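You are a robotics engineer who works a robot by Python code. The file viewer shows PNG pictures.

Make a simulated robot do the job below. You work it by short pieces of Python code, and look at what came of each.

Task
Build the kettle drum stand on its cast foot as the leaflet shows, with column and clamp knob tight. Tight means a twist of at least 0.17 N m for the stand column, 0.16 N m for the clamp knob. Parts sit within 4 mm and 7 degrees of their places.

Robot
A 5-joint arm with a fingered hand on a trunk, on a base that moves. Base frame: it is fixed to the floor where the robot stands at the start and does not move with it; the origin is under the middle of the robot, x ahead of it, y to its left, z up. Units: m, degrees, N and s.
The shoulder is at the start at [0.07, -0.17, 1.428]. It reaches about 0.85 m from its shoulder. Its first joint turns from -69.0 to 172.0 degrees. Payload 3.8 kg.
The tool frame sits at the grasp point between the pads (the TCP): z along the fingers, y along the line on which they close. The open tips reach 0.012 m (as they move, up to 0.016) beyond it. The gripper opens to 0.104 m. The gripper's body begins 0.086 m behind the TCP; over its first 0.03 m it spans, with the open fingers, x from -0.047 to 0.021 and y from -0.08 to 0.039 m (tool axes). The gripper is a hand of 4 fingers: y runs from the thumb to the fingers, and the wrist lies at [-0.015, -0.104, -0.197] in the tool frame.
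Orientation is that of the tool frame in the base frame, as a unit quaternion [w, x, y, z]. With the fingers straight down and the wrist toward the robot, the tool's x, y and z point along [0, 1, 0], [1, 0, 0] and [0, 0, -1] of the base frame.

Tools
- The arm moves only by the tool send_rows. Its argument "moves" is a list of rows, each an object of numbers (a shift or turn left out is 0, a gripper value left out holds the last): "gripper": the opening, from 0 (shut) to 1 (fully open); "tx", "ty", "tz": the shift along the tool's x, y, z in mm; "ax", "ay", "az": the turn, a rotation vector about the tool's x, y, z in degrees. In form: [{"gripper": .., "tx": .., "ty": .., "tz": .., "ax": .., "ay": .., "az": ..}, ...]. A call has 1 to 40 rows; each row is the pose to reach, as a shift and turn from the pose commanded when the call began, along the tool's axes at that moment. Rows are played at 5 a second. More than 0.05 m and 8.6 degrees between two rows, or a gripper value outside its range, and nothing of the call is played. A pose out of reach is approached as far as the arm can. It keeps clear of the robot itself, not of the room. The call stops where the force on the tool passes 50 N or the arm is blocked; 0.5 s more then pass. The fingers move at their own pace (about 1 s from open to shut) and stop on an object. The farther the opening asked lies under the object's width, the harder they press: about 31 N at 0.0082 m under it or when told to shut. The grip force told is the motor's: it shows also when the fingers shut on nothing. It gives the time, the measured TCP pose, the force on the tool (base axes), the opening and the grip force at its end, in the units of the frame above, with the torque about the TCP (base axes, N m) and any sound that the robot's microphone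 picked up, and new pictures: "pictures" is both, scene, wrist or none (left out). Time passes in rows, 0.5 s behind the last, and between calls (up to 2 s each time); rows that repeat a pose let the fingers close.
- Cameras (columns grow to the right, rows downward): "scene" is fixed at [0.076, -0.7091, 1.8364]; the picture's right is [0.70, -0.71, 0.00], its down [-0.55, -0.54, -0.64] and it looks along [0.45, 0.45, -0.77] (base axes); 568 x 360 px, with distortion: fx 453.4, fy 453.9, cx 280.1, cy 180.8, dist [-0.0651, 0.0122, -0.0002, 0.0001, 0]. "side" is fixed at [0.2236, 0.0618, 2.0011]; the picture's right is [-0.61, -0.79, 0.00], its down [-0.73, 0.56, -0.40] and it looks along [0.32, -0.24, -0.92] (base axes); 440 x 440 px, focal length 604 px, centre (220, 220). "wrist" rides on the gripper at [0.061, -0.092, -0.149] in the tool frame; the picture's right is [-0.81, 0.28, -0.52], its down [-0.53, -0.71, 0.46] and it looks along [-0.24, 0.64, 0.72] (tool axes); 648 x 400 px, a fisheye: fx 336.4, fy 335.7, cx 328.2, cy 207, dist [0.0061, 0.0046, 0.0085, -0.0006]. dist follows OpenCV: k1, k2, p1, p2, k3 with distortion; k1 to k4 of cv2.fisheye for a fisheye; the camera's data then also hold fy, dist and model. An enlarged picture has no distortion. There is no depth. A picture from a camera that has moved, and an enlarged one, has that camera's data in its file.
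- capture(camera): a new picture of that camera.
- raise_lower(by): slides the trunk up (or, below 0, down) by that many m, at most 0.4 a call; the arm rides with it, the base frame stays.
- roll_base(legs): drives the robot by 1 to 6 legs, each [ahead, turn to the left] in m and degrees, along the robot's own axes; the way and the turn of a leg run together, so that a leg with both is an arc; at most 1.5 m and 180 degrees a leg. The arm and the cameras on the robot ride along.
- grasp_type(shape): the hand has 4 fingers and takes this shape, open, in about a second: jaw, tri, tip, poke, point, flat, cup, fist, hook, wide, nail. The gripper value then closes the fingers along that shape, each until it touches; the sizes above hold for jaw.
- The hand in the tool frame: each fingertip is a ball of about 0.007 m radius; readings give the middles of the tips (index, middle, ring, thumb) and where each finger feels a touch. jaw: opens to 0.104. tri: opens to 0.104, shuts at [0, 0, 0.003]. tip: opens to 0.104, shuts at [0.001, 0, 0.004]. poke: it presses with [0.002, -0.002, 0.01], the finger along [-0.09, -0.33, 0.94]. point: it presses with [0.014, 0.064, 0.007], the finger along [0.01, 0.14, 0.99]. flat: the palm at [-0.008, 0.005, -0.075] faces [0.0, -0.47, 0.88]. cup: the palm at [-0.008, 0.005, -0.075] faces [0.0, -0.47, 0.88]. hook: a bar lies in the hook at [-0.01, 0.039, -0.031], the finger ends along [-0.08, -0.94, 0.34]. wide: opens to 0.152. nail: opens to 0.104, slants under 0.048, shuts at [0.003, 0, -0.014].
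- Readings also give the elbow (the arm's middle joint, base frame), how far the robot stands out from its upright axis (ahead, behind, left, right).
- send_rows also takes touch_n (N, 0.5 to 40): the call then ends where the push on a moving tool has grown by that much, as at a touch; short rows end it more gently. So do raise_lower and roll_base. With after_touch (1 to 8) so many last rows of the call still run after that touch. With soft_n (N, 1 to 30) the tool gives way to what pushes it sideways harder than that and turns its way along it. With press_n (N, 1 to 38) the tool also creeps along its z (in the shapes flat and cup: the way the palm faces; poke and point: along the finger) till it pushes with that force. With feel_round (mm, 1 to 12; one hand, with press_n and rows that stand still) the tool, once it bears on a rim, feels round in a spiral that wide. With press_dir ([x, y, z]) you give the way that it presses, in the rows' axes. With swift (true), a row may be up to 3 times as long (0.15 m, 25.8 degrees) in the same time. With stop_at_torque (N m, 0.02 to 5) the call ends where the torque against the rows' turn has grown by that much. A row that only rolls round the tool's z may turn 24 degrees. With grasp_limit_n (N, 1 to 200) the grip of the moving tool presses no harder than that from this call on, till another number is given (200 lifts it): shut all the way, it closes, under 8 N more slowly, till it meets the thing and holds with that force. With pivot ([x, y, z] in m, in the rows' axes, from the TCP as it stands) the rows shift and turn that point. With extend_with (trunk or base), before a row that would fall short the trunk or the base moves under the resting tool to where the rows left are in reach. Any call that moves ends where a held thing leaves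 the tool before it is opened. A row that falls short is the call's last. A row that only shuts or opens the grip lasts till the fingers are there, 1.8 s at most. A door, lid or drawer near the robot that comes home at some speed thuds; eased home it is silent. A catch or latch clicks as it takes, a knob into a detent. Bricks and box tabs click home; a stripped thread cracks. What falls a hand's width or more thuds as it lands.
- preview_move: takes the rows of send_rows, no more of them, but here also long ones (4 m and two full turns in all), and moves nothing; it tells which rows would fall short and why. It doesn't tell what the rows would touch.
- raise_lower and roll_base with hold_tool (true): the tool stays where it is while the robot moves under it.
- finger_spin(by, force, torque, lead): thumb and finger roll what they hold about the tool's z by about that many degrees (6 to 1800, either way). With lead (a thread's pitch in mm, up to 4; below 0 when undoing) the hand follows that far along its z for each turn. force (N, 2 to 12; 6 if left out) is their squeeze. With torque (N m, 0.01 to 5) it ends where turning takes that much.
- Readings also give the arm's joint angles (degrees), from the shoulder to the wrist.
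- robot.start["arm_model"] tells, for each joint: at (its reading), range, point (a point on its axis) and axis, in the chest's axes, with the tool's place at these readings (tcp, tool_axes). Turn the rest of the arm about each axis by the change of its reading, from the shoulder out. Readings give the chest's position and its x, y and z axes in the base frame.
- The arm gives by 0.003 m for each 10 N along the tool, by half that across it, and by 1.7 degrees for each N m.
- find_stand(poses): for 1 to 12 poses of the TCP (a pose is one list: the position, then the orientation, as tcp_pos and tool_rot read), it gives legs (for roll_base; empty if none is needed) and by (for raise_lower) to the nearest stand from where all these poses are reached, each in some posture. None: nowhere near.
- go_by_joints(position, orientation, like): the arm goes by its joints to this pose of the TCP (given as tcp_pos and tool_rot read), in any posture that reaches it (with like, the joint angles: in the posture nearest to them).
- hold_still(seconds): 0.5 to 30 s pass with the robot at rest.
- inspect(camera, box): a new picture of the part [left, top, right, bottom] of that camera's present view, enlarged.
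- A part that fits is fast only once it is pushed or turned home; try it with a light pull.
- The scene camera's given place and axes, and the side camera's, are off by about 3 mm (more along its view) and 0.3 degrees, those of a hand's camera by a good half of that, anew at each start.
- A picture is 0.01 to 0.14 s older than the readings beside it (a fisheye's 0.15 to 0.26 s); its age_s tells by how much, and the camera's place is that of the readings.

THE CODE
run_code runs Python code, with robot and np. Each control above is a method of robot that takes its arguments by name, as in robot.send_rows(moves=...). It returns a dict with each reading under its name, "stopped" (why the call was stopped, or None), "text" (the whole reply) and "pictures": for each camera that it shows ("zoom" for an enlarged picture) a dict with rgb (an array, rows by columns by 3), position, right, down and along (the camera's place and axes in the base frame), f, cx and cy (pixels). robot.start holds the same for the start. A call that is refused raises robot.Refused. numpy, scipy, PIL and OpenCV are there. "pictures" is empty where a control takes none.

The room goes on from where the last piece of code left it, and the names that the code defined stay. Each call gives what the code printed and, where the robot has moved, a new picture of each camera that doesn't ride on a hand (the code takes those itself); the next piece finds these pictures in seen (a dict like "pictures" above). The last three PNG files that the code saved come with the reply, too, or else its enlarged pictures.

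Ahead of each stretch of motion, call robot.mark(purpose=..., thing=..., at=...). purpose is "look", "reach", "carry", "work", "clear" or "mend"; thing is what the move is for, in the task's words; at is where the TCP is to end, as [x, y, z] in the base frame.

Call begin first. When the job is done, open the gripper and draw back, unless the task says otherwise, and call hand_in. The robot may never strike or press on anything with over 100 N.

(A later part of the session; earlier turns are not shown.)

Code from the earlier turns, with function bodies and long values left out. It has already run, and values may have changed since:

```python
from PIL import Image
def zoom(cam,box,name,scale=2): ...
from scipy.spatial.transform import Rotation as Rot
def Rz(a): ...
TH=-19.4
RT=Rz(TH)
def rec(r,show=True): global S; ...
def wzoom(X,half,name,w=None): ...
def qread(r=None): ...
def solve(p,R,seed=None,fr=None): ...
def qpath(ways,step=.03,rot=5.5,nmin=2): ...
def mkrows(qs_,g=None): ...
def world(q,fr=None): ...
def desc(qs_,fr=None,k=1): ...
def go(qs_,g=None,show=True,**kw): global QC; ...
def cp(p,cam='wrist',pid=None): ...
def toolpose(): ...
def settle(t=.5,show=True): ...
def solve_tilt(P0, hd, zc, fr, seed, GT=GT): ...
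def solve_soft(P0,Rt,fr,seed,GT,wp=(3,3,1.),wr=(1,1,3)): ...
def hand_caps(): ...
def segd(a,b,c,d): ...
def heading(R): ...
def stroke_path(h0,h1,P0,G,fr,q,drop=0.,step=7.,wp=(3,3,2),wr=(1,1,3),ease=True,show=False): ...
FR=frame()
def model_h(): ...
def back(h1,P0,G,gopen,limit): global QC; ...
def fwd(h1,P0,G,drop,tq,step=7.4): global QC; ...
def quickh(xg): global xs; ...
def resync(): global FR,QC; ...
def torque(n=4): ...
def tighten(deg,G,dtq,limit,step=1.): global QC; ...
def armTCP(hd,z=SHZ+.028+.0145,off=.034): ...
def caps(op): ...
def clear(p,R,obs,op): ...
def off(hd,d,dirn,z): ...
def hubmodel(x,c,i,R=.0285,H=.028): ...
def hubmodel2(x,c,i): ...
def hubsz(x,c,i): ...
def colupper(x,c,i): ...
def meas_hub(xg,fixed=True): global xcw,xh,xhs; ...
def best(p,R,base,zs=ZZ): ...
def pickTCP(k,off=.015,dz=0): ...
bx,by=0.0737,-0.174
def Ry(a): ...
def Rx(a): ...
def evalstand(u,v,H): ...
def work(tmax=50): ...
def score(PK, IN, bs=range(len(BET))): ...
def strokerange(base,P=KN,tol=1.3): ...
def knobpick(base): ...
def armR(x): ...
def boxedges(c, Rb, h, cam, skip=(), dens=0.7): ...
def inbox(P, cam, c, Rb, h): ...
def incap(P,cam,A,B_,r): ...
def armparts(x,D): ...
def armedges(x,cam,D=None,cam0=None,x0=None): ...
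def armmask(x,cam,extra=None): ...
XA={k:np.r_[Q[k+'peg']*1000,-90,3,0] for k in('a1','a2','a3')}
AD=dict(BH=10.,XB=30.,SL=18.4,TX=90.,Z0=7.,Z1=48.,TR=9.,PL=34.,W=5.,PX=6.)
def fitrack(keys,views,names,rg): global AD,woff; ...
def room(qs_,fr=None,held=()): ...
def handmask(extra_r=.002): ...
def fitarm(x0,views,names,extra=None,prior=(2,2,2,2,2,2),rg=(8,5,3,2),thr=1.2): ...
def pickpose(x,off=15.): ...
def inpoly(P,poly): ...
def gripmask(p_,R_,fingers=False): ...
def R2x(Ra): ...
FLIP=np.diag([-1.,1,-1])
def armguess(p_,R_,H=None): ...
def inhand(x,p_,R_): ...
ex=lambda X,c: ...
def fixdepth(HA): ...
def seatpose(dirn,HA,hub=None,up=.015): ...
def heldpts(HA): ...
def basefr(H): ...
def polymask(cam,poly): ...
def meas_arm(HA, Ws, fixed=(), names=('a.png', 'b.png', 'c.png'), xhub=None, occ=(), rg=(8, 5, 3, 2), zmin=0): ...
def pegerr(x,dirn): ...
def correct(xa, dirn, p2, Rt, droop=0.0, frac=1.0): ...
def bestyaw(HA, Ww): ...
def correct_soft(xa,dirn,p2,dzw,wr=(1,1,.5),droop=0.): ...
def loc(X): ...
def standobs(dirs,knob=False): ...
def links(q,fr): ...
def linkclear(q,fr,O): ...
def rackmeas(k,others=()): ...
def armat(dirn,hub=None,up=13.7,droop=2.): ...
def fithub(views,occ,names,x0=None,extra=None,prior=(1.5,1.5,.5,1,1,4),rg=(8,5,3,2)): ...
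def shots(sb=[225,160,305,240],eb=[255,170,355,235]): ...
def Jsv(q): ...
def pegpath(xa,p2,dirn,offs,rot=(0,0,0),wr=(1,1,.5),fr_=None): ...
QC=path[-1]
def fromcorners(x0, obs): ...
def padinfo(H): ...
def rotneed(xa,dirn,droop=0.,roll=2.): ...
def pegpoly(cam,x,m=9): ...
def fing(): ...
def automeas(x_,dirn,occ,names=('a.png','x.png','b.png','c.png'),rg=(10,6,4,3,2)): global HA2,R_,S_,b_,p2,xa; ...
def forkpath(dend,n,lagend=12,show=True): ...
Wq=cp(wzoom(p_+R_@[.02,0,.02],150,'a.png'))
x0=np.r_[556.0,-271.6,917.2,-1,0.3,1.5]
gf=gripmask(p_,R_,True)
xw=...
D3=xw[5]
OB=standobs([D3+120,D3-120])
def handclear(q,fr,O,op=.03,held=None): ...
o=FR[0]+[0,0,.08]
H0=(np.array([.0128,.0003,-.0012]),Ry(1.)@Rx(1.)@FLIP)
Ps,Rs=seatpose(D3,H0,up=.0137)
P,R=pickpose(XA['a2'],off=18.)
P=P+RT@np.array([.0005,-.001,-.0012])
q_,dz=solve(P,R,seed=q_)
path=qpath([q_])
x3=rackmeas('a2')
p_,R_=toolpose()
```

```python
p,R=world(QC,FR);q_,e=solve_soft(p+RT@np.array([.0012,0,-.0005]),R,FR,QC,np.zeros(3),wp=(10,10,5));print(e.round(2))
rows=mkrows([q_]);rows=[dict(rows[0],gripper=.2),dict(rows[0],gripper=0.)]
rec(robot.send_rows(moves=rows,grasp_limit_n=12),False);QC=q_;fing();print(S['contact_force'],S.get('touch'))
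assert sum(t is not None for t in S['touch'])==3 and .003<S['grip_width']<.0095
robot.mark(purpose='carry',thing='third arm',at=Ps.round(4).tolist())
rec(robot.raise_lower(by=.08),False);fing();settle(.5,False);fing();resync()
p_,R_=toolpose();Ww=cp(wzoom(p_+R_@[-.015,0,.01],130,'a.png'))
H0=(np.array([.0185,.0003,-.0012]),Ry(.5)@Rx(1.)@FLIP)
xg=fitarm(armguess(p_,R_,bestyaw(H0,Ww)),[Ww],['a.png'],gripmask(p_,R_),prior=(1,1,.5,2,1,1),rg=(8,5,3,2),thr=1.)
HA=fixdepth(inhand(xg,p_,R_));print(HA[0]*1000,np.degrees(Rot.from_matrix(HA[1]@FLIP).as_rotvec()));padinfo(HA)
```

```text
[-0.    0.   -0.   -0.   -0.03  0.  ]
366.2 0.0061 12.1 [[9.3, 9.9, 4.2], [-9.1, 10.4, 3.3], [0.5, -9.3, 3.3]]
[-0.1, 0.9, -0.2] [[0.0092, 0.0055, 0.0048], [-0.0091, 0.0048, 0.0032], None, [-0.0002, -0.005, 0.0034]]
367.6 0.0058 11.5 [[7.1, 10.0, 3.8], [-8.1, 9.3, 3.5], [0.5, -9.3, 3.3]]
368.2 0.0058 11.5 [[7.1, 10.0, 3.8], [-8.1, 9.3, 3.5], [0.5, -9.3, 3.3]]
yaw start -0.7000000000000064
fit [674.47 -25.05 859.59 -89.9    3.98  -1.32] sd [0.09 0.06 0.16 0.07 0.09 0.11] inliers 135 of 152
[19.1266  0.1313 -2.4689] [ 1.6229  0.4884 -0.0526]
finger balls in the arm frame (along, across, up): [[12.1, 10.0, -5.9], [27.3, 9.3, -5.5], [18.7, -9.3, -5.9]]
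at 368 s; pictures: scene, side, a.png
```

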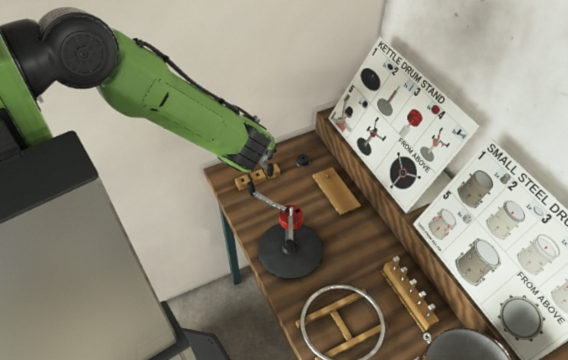

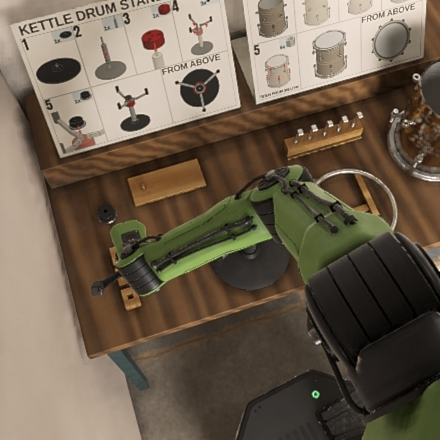

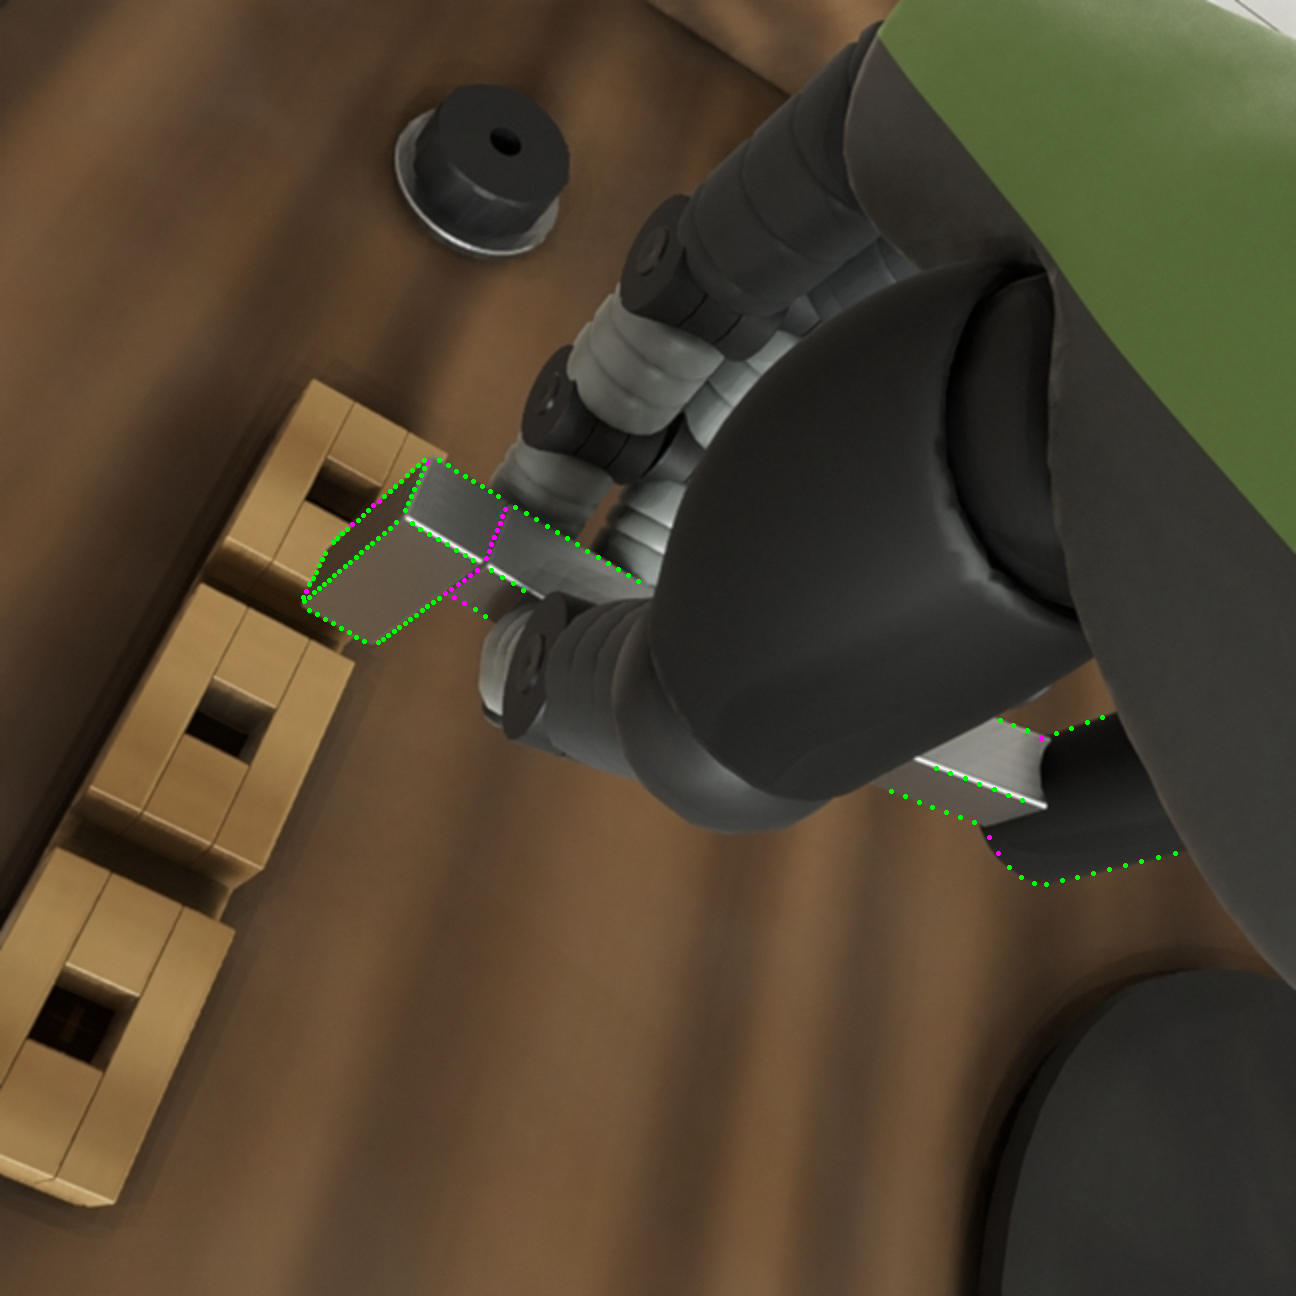

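```python
Ze=cp(zoom('scene',[255,190,325,240],'c.png'),'scene')
A1=armat(D3+120);A2=armat(D3-120)
xh2=fithub([Ze],[A1,A2],['c.png'],prior=(1,1,.3,1,1,3));xhs=xh2;D3=xhs[5]
def seatpose(dirn,HA,droop=0,roll=0,up=.0137):
    Ra=Rz(TH+dirn)@Ry(droop)@Rx(roll);C=xhs[:3]/1000+Rz(TH+dirn)@np.array([.0191,0,0])+Ra@np.array([0,0,AD['PL']/1000])+[0,0,up-AD['PL']/1000];R=Ra@HA[1].T
    return C-R@HA[0],R
HA=(HA[0],Ry(1.)@Rx(1.2)@FLIP)
Ps,Rs=seatpose(D3,HA,droop=-2)
for H in(64,66,68):
    q_,dz=solve(Ps,Rs,seed=[-58,79,95,10,56],fr=basefr(H));print(H,q_,dz)
    path=qpath([q_],rot=4.6);print(len(path));room(path,held=heldpts(HA))
    print([(h,round(1000*handclear(q_,(FR[0],h+TH),OB,.01,HA)),round(1000*linkclear(q_,(FR[0],h+TH),OB))) for h in range(H,H+25,3)])
desc(path,k=3)
```

```text
fit [ 555.7  -271.47  917.74   -2.67    2.3     3.98] sd [0.16 0.15 0.28 0.29 0.35 0.37] inliers 78 of 79
64 [-57.0322  81.7258  97.268    8.7633  55.4951] -0.06598273664605206
36
max v -0.013  max u 0.230  min z 0.829
[(64, 19, 108), (67, 28, 110), (70, 43, 103), (73, 43, 95), (76, 35, 91), (79, 39, 92), (82, 52, 97), (85, 70, 106), (88, 86, 118)]
66 [-57.2408  78.6417  95.2665   9.7309  54.038 ] -0.054849541376922925
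35
max v -0.026  max u 0.229  min z 0.829
[(66, 11, 98), (69, 22, 99), (72, 35, 94), (75, 37, 86), (78, 35, 82), (81, 39, 82), (84, 52, 88), (87, 67, 98), (90, 79, 111)]
68 [-57.3486  75.623   93.1667  10.8012  52.6585] -0.044006028514172735
34
max v -0.039  max u 0.227  min z 0.829
[(68, 6, 87), (71, 13, 89), (74, 28, 86), (77, 33, 77), (80, 35, 73), (83, 38, 74), (86, 51, 79), (89, 61, 90), (92, 74, 104)]
[-20  39  74 -60 110] tbl [ 0.1434 -0.1298  0.8608] tilt 3.5 hd 2
[-23  41  75 -55 106] tbl [ 0.1536 -0.1251  0.8704] tilt 3.5 hd 9
[-26  45  77 -49 101] tbl [ 0.1628 -0.1188  0.883 ] tilt 3.6 hd 19
[-29  48  79 -42  96] tbl [ 0.1678 -0.1116  0.8976] tilt 3.8 hd 31
[-33  52  81 -35  89] tbl [ 0.1666 -0.1045  0.9126] tilt 4.3 hd 44
[-38  56  83 -27  83] tbl [ 0.1581 -0.099   0.9266] tilt 5.1 hd 58
[-42  60  85 -19  77] tbl [ 0.1431 -0.0962  0.9389] tilt 5.7 hd 72
[-46  64  87 -11  71] tbl [ 0.1231 -0.0971  0.9492] tilt 6.0 hd 85
[-49  68  89  -4  65] tbl [ 0.1004 -0.1017  0.9576] tilt 5.7 hd 98
[-53  71  91   2  60] tbl [ 0.0777 -0.1092  0.9644] tilt 5.0 hd 109
[-55  74  92   7  56] tbl [ 0.0577 -0.1178  0.9699] tilt 4.0 hd 118
[-57  76  93  11  53] tbl [ 0.0428 -0.1254  0.974 ] tilt 3.2 hd 125
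at 368 s; pictures: c.png
```

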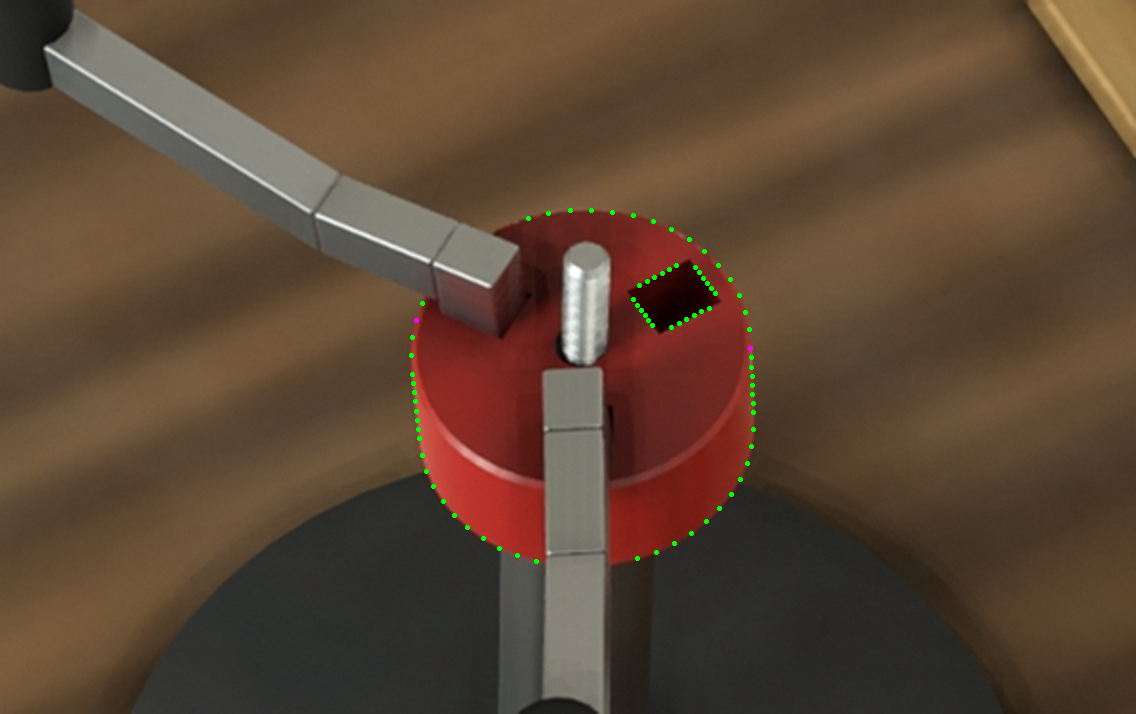

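```python
q_,dz=solve(Ps,Rs,seed=[-58,79,95,10,56],fr=basefr(66));path=qpath([q_],rot=4.8)
robot.mark(purpose='carry',thing='third arm',at=Ps.round(4).tolist())
go(path,show=False);fing();print([l for l in S['text'].split('\n') if 'reach' in l],qread()-QC)
resync()
assert S['tcp_pos'][2]>.975 and min(handclear(QC,(FR[0],h+TH),OB,.01,HA) for h in range(66,90,2))>.006
rec(robot.roll_base(legs=[[0,round(66+TH-FR[1],1)]]),False);fing();settle(.5,False);fing();resync();print(S['tcp_pos'],S['robot x, y, heading'])
Wq,Ww,Zs,Ze=shots([225,180,285,240],[265,178,345,230]);Image.open('x.png').save('x.png')
```

```text
375.5 0.0054 12.6 [[7.1, 10.0, 3.8], [-8.1, 9.3, 3.5], [-0.1, -11.3, 2.3]]
[] [-0.0592  0.1583  0.0335  0.0691 -0.238 ]
377.8 0.0054 11.6 [[7.1, 10.0, 3.8], [-8.1, 9.3, 3.5], [-0.1, -11.3, 2.3]]
378.3 0.0054 12.2 [[7.1, 10.0, 3.8], [-8.1, 9.3, 3.5], [-0.1, -11.3, 2.3]]
[0.5932, -0.2805, 0.9836] [0.0751, -0.1731, 46.8]
at 378 s; pictures: scene, side, b.png, c.png, x.png
```

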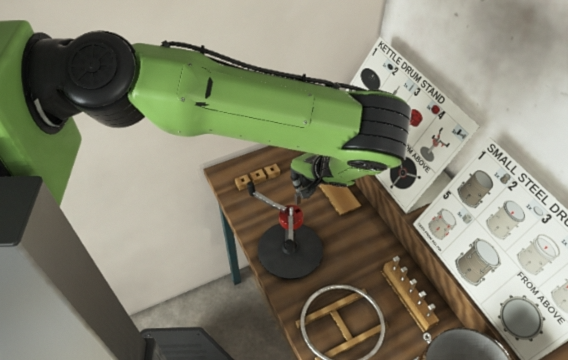

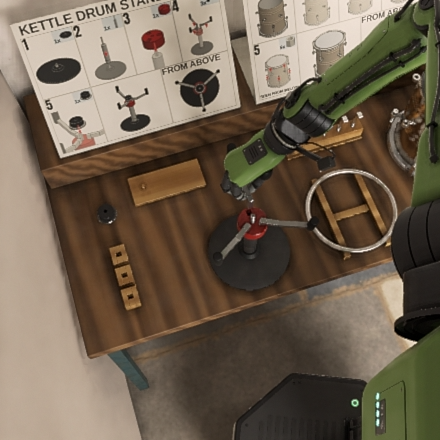

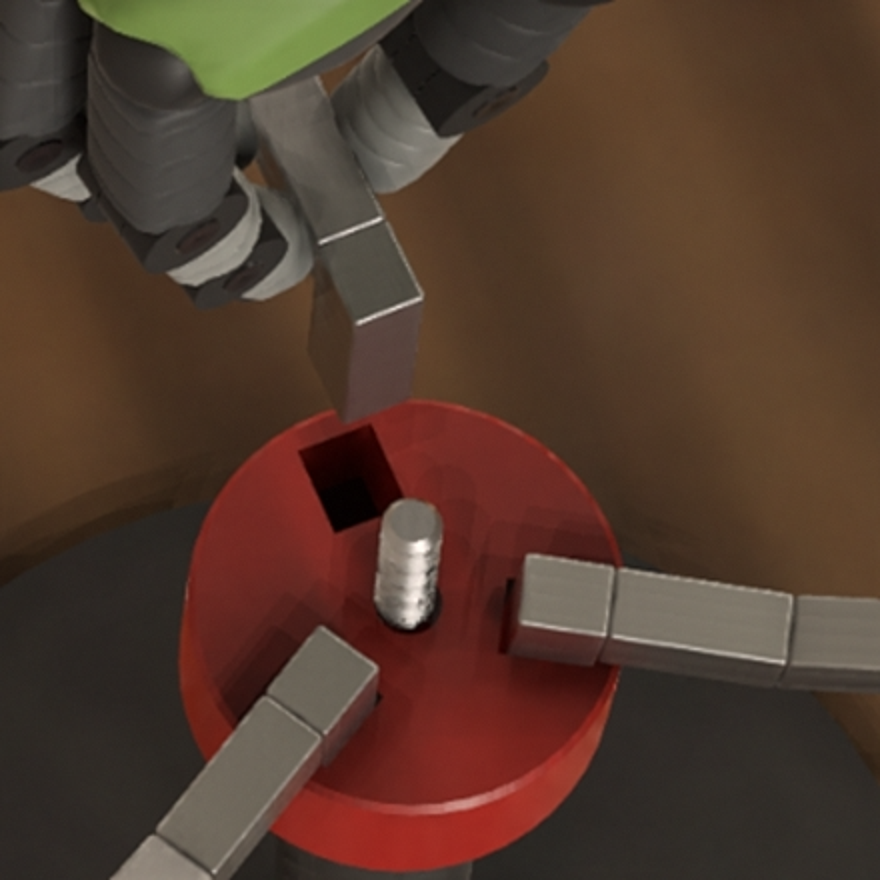

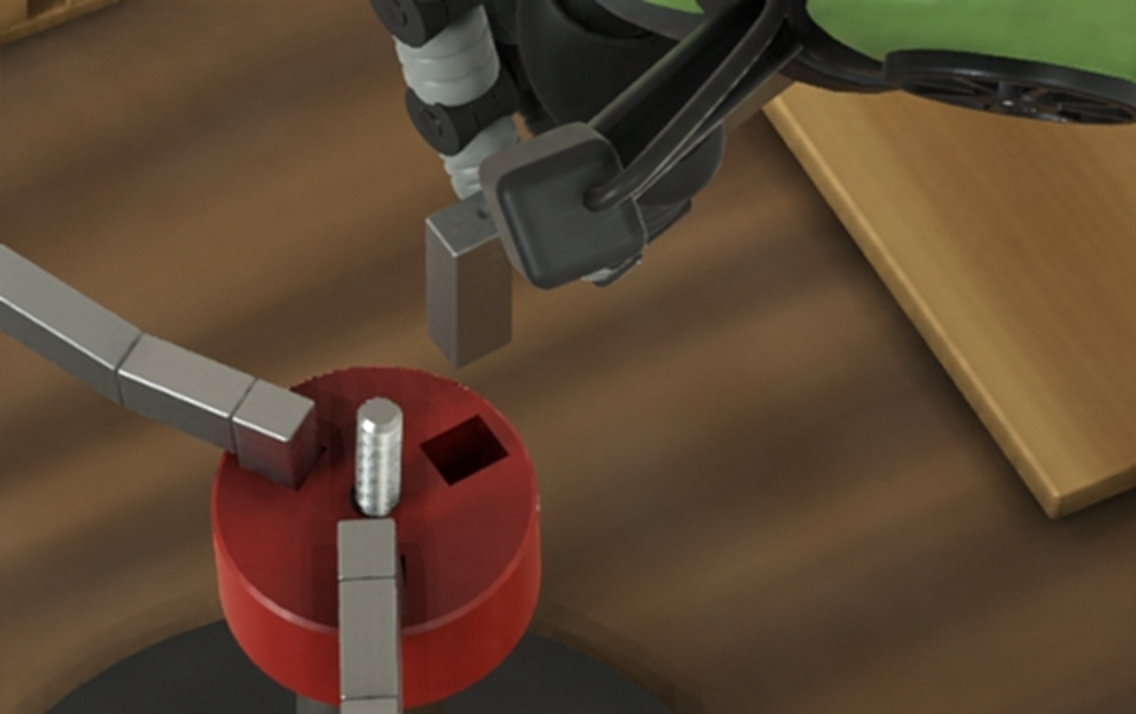

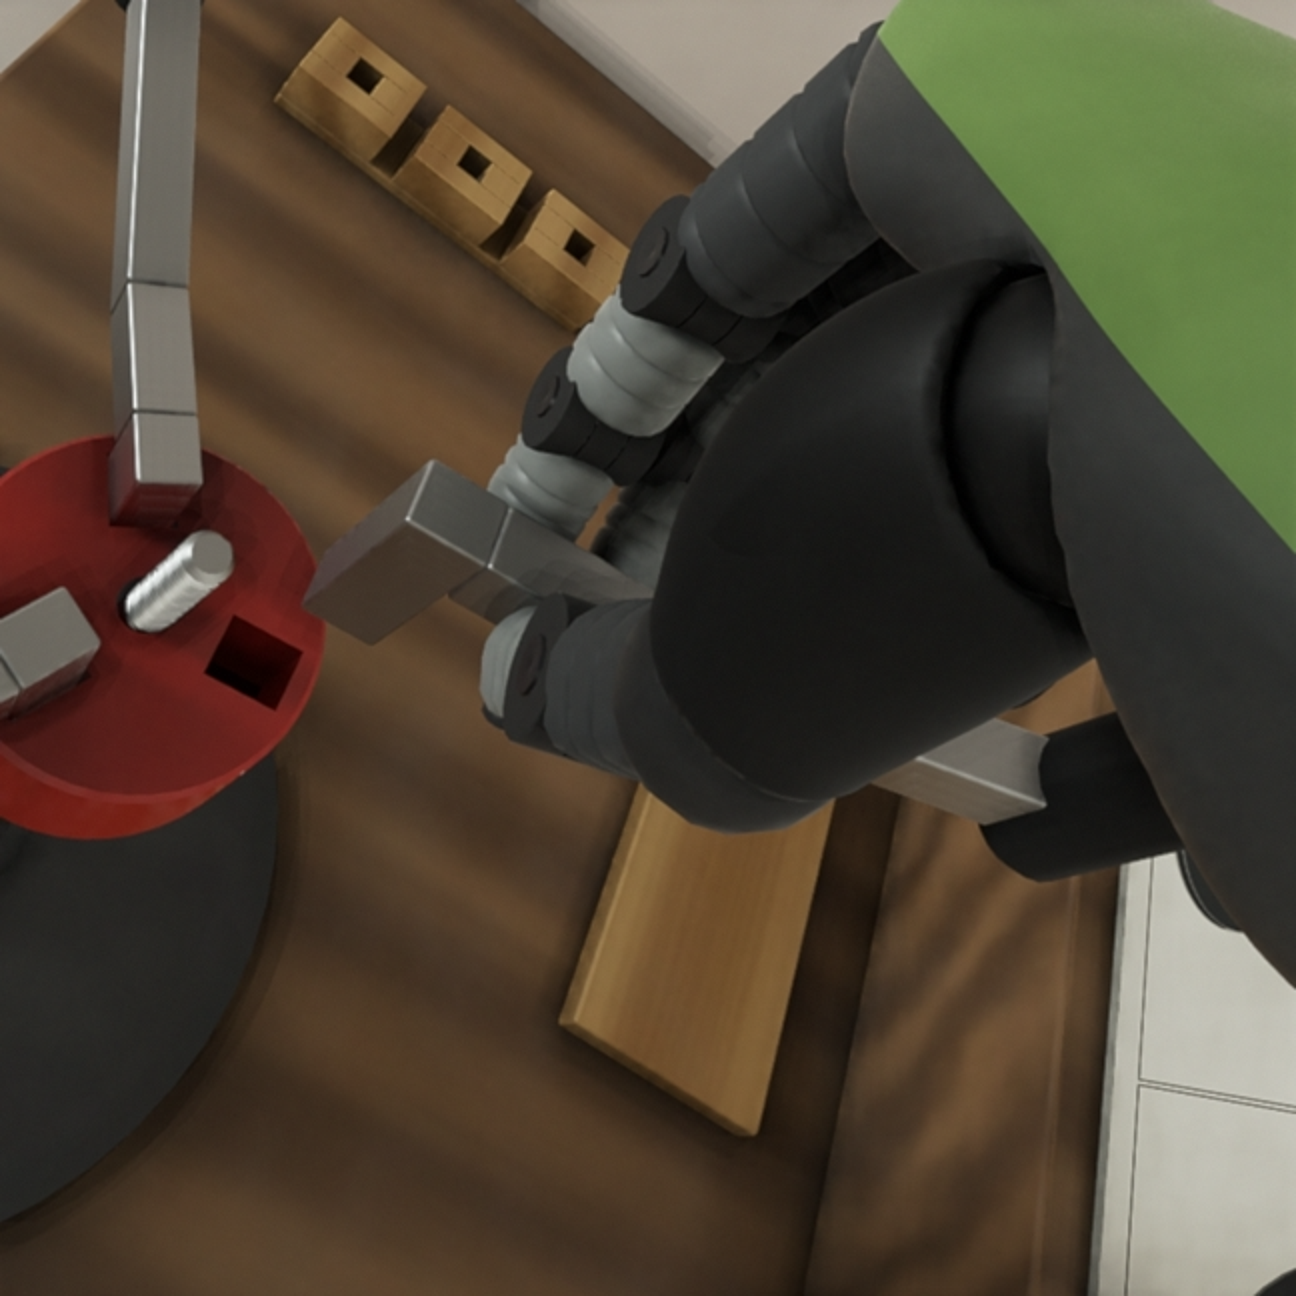

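```python
xhs=fithub([Zs,Ze],[A1,A2],None,prior=(1,1,1,1.5,1.5,3));D3=xhs[5]
p_,R_=toolpose()
x_=fromcorners(armguess(p_,R_,HA),[(Zs,(356,323),(-6,5,0)),(Zs,(425,296),(-6,-5,0)),(Zs,(345,423),(-6,5,-33)),(Zs,(413,396),(-6,-5,-33)),(Ze,(426,218),(-6,5,0)),(Ze,(456,254),(-6,-5,0)),(Ze,(458,368),(-6,-5,-33)),(Ze,(512,341),(6,-5,-33))])
ps=[(320,225),(255,100),(320,80),(432,295),(420,402),(342,432),(302,350)];pe=[(418,215),(470,195),(495,245),(518,275),(518,345),(458,376),(420,335)]
xa,HA2,p2,R_,xw=meas_arm(bestyaw(HA,Ww),[Wq,Ww],[(Zs,ps),(Ze,pe)],names=('a.png','x.png','b.png','c.png'),occ=[A1,A2],rg=(8,5,3,2));b_,S_=pegerr(xa,D3);padinfo(HA2)
o=Rz(TH+D3).T@(S_-b_)*1000;print('hub lean (radial,tangential)',Rz(TH+D3).T[:2,:2]@xhs[3:5])
```

```text
fit [ 555.33 -271.55  917.5    -3.72    1.57    3.96] sd [0.04 0.06 0.06 0.16 0.24 0.22] inliers 147 of 151
corner fit [ 573.3 -275.7  985.9    5.5   -1.6   -0.8] 2.4
yaw start -0.7000000000000064
fit [ 557.74 -271.32  916.4    -3.65    1.5     4.3 ] sd [0.05 0.06 0.15 0.12 0.16 0.21] inliers 123 of 131
wrist offset [-2.4099 -0.2339  1.0964] socket heading 4.297737988893283
fit [ 573.2  -275.68  985.42    4.92   -1.53   -0.56] sd [0.02 0.02 0.03 0.04 0.06 0.06] inliers 361 of 453
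fit [ 573.19 -275.68  985.43    4.92   -1.56   -0.55] sd [0.02 0.02 0.03 0.04 0.06 0.06] inliers 349 of 446
in hand [18.6183 -0.1653 -2.7289] [ 1.6035  1.4941 -0.9986]
peg end - socket (radial, tangential, up) mm [ 0.1159  0.4713 34.9451] yaw 0.96 droop -1.56 roll -0.55
finger balls in the arm frame (along, across, up): [[11.9, 10.1, -5.9], [27.0, 9.2, -5.3], [18.7, -11.3, -4.9]]
hub lean (radial,tangential) [-4.0021  0.5191]
at 378 s; pictures: x.png, b.png, c.png
```

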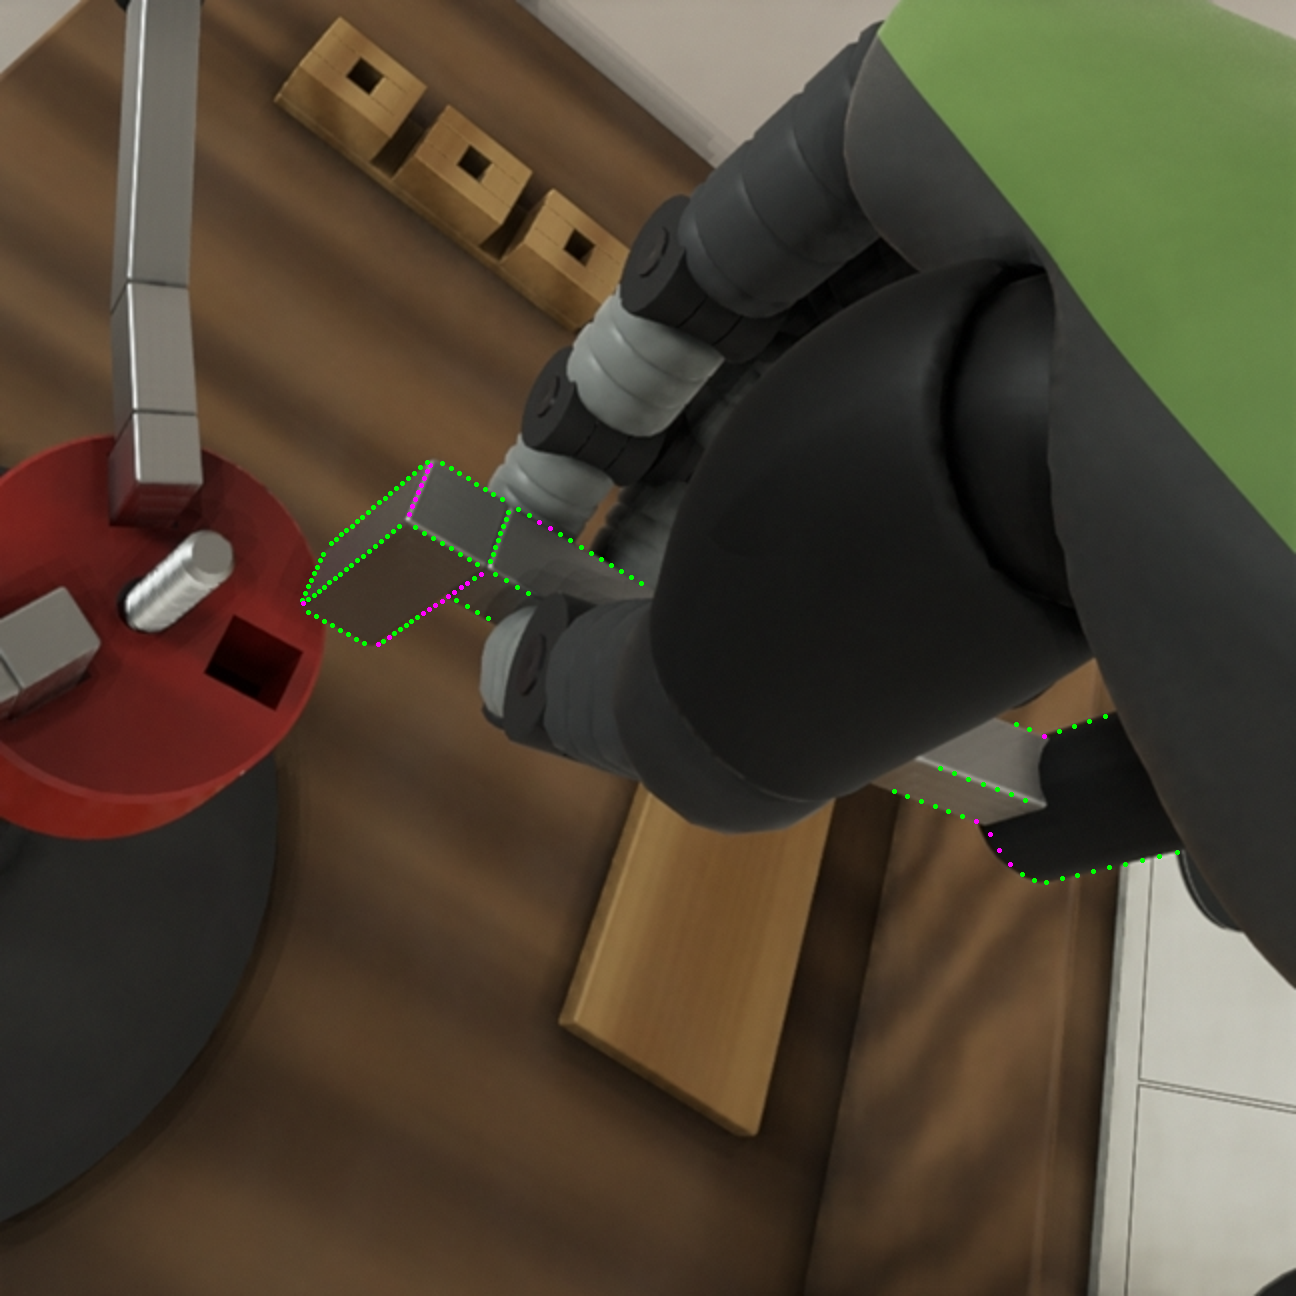

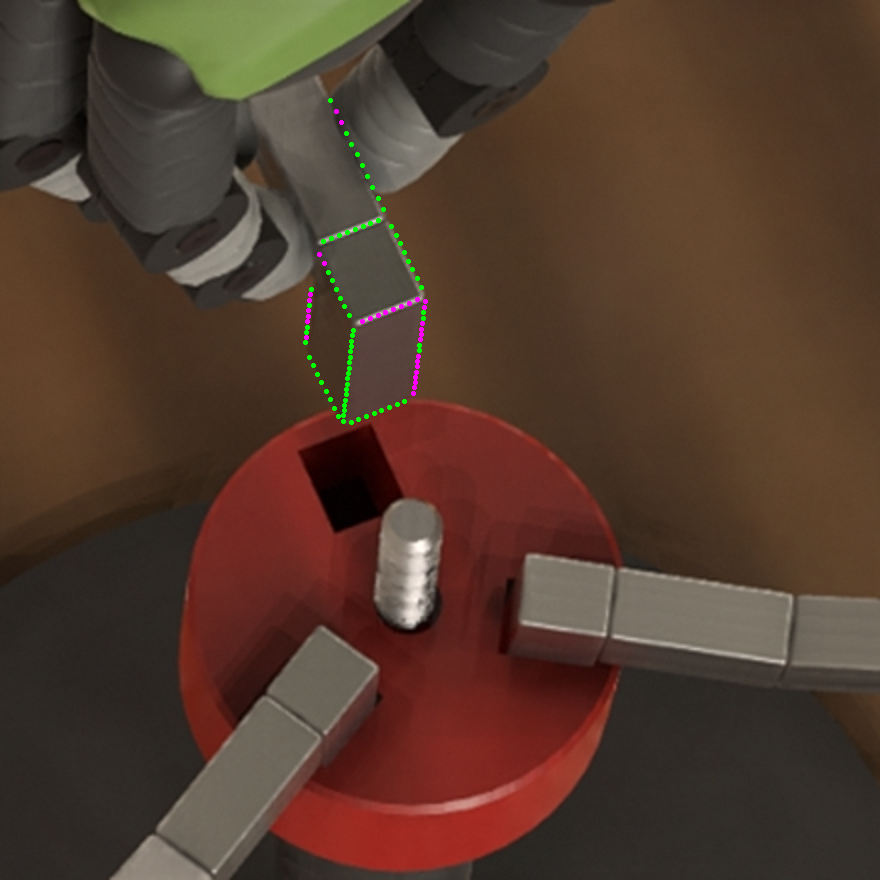

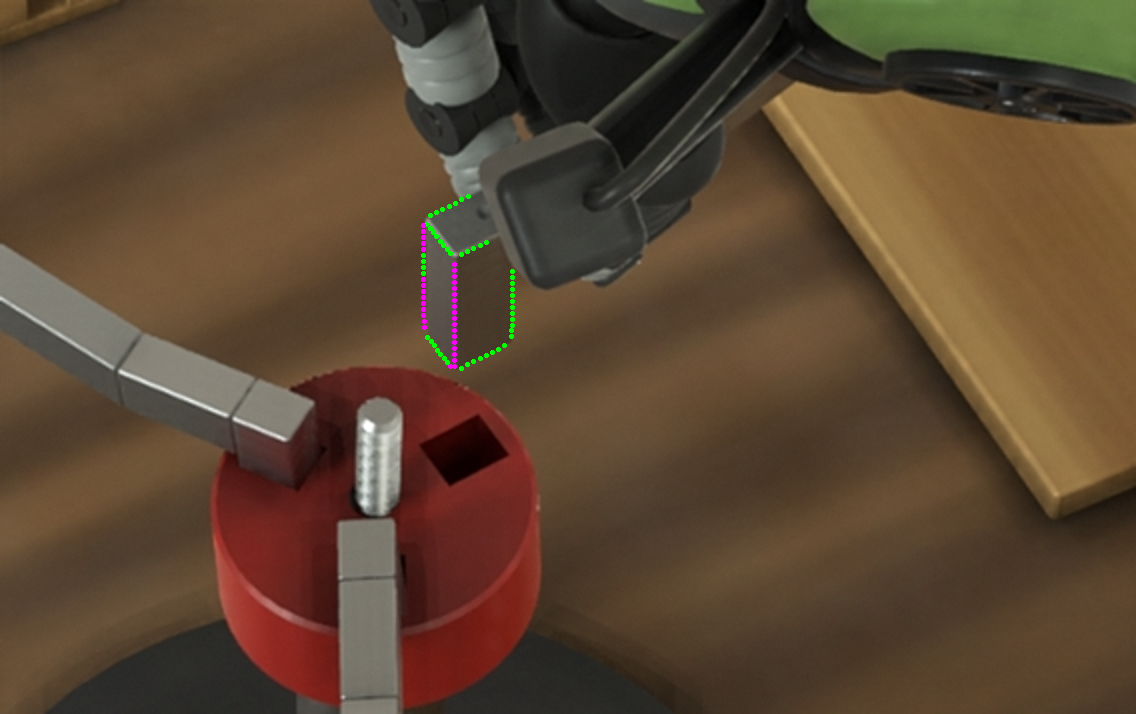

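```python
rec(robot.raise_lower(by=-.031),False);fing();settle(.5,False);fing();resync();print(S['tcp_pos'],S['mean force'])
Wq,Ww,Zs,Ze=shots([230,190,280,240],[265,185,335,230]);p_,R_=toolpose();Wn=cp(wzoom(p_+R_@[.02,0,.018],45,'y.png'))
x_=xa-[0,0,31,0,0,0]
xa,HA2,p2,R_,xw=meas_arm(bestyaw(HA2,Ww),[Wq,Ww],[(Zs,pegpoly(Zs,x_,14)),(Ze,pegpoly(Ze,x_,14))],names=('a.png','x.png','b.png','c.png'),occ=[A1,A2],rg=(6,4,3,2));b_,S_=pegerr(xa,D3);padinfo(HA2)
Image.open('y.png').save('y.png')
```

```text
379.4 0.0054 12.1 [[7.1, 10.0, 3.8], [-8.1, 9.3, 3.5], [-0.1, -11.3, 2.3]]
379.9 0.0054 11.7 [[7.1, 10.0, 3.8], [-8.1, 9.3, 3.5], [-0.1, -11.3, 2.3]]
[0.5915, -0.2796, 0.9519] [-0.03, 0.05, -0.59]
yaw start -7.105427357601002e-15
fit [ 555.88 -272.38  917.03   -3.67    1.52    4.51] sd [0.04 0.06 0.13 0.12 0.17 0.89] inliers 90 of 93
wrist offset [-0.5441  0.8272  0.4735] socket heading 4.5125921681144
fit [ 573.29 -275.35  954.96    4.74   -1.98   -0.7 ] sd [0.02 0.02 0.03 0.04 0.05 0.06] inliers 326 of 417
fit [ 573.29 -275.35  954.97    4.73   -1.98   -0.7 ] sd [0.02 0.02 0.03 0.04 0.05 0.06] inliers 322 of 419
in hand [18.7221 -0.1229 -2.6512] [ 1.6811  1.1561 -0.7749]
peg end - socket (radial, tangential, up) mm [0.3626 0.7301 4.4977] yaw 0.77 droop -1.98 roll -0.70
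finger balls in the arm frame (along, across, up): [[11.9, 10.1, -5.9], [27.1, 9.2, -5.3], [18.8, -11.3, -4.9]]
at 380 s; pictures: scene, side, b.png, c.png, y.png
```

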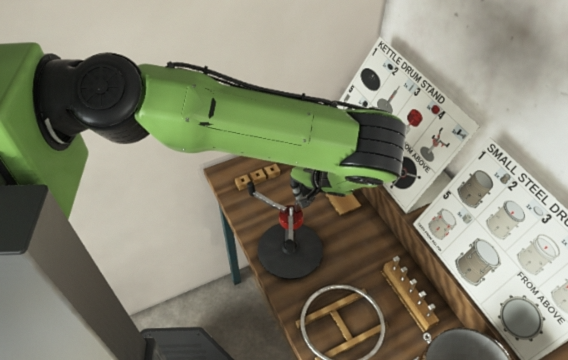

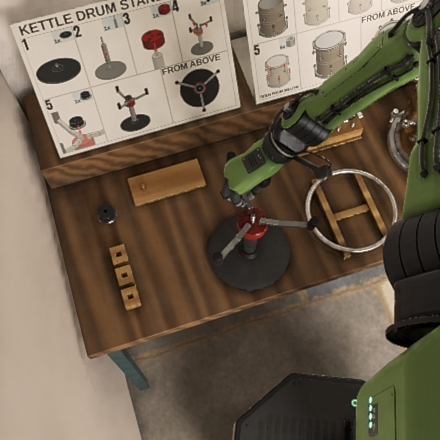

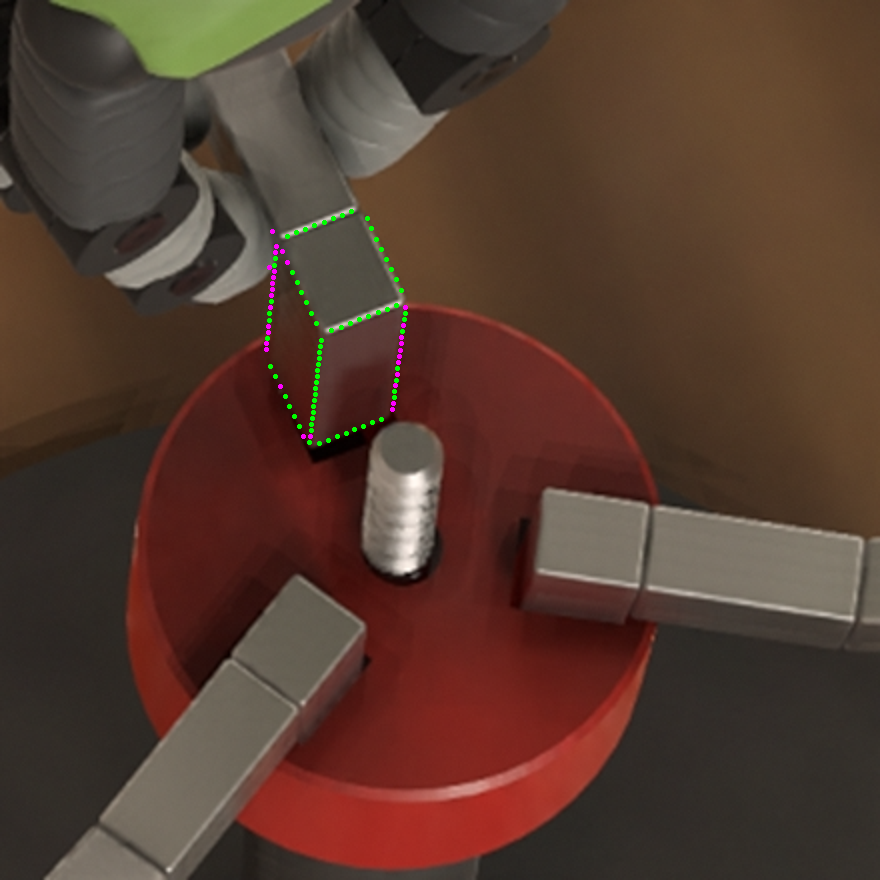

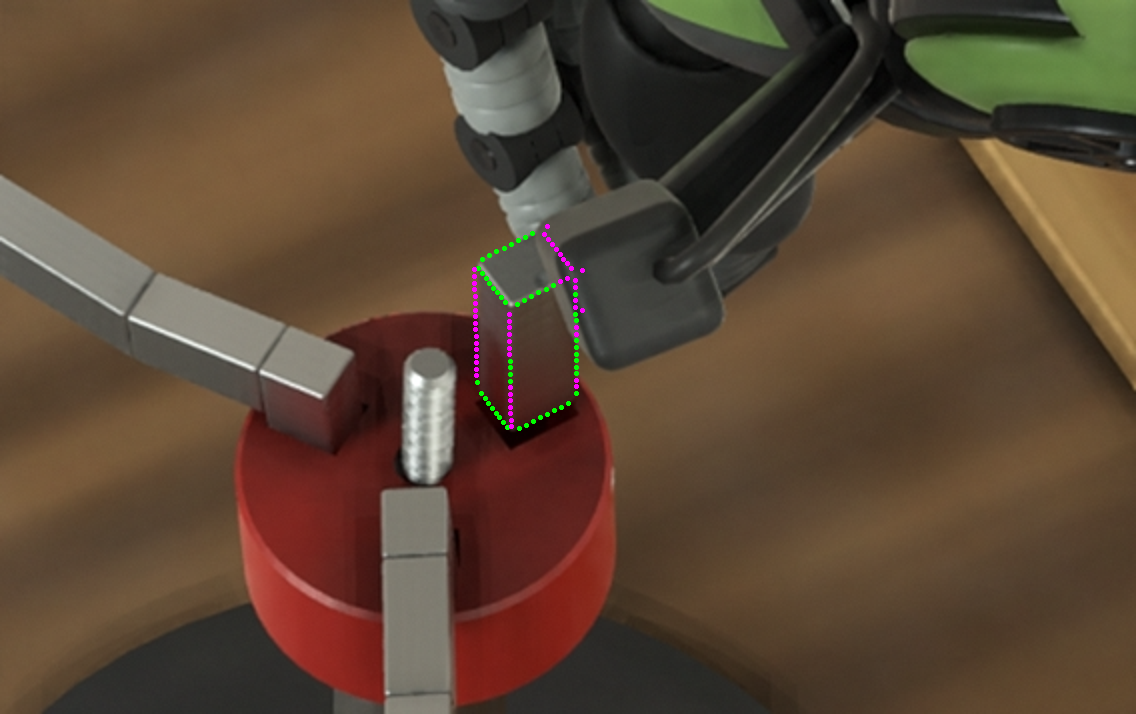

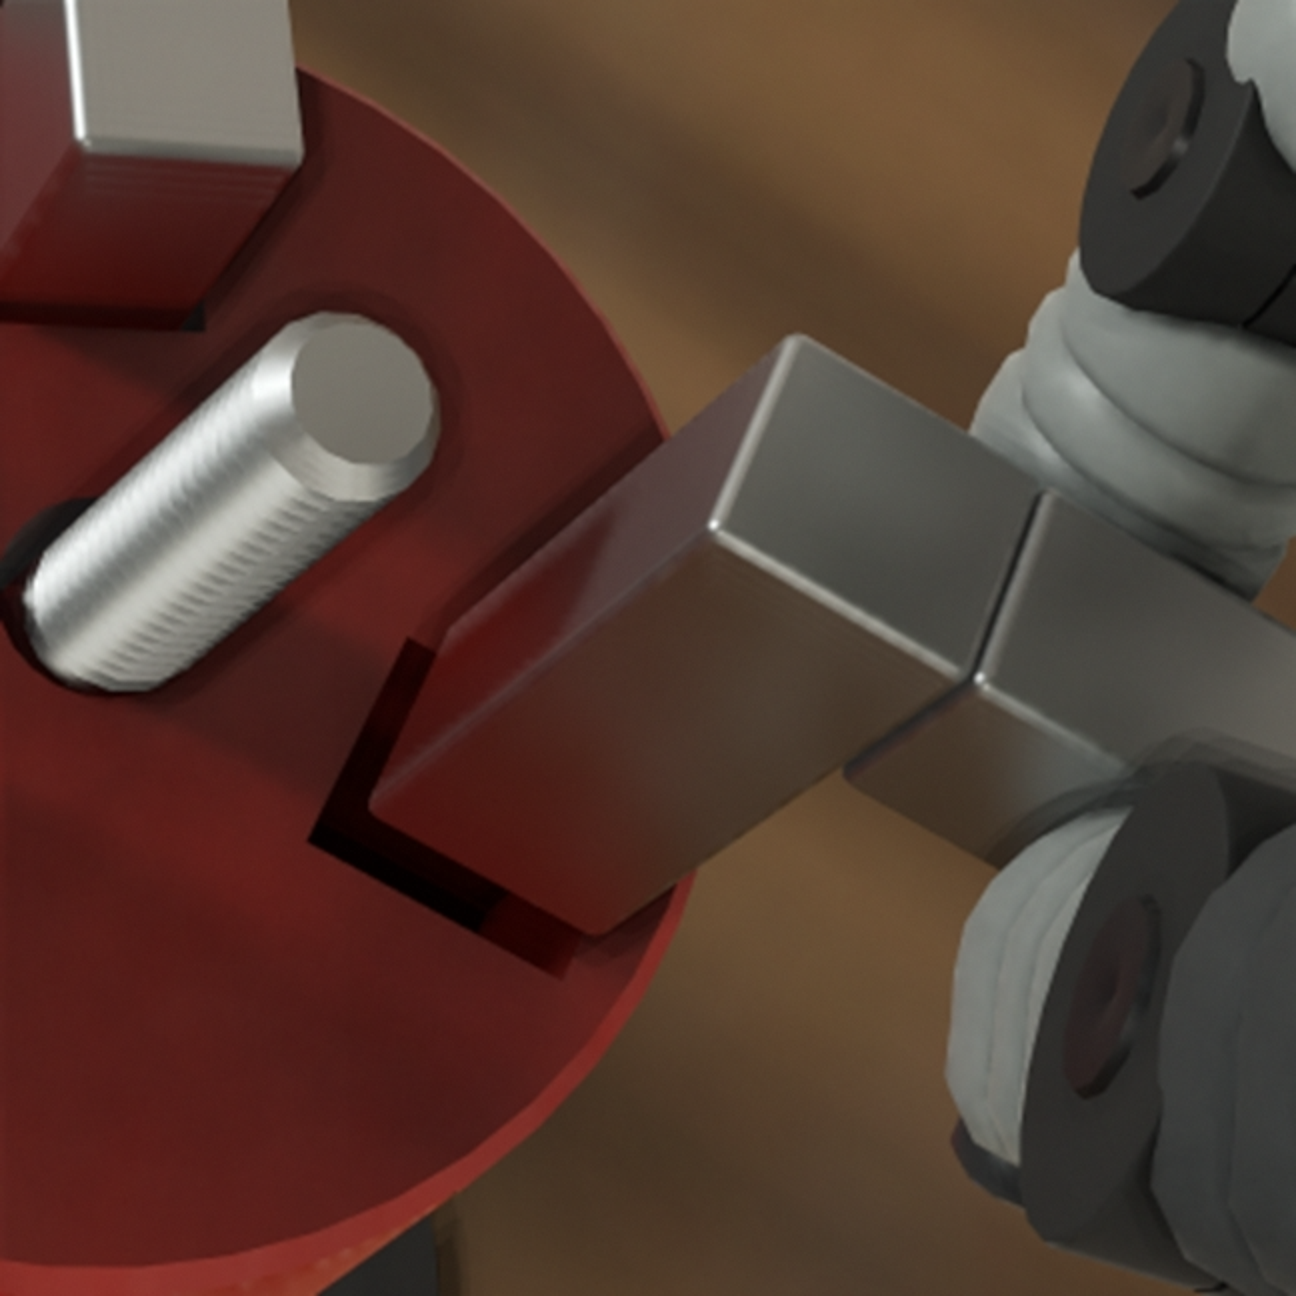

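```python
path=pegpath(xa,p2,D3,[(-.25,-.45,-.8),(-.25,-.45,-2.3),(-.25,-.45,-3.8),(-.25,-.45,-5.2)],rot=(0,0,0),wr=(1,1,1.2))
go(path,show=False,touch_n=2.5);fing();print(S['stopped'],S['contact_force'],S['tcp_pos'])
p_,R_=toolpose();Wn=cp(wzoom(p_+R_@[.02,0,.018],45,'y.png'));Zs=cp(zoom('side',[235,198,265,228],'b.png'),'side')
```

```text
last: pos err [-0.   -0.    0.03] rot err [ 0.97 -1.51 -0.58] q [-56.2  76.   95.8   8.1  51.5]
381.0 0.0056 11.8 [[9.1, 7.9, 4.5], [-9.5, 9.7, 3.1], [-0.1, -11.3, 2.3]]
None [1.6, 0.4, 0.0] [0.591, -0.2812, 0.9465]
at 381 s; pictures: scene, side, y.png, b.png
```

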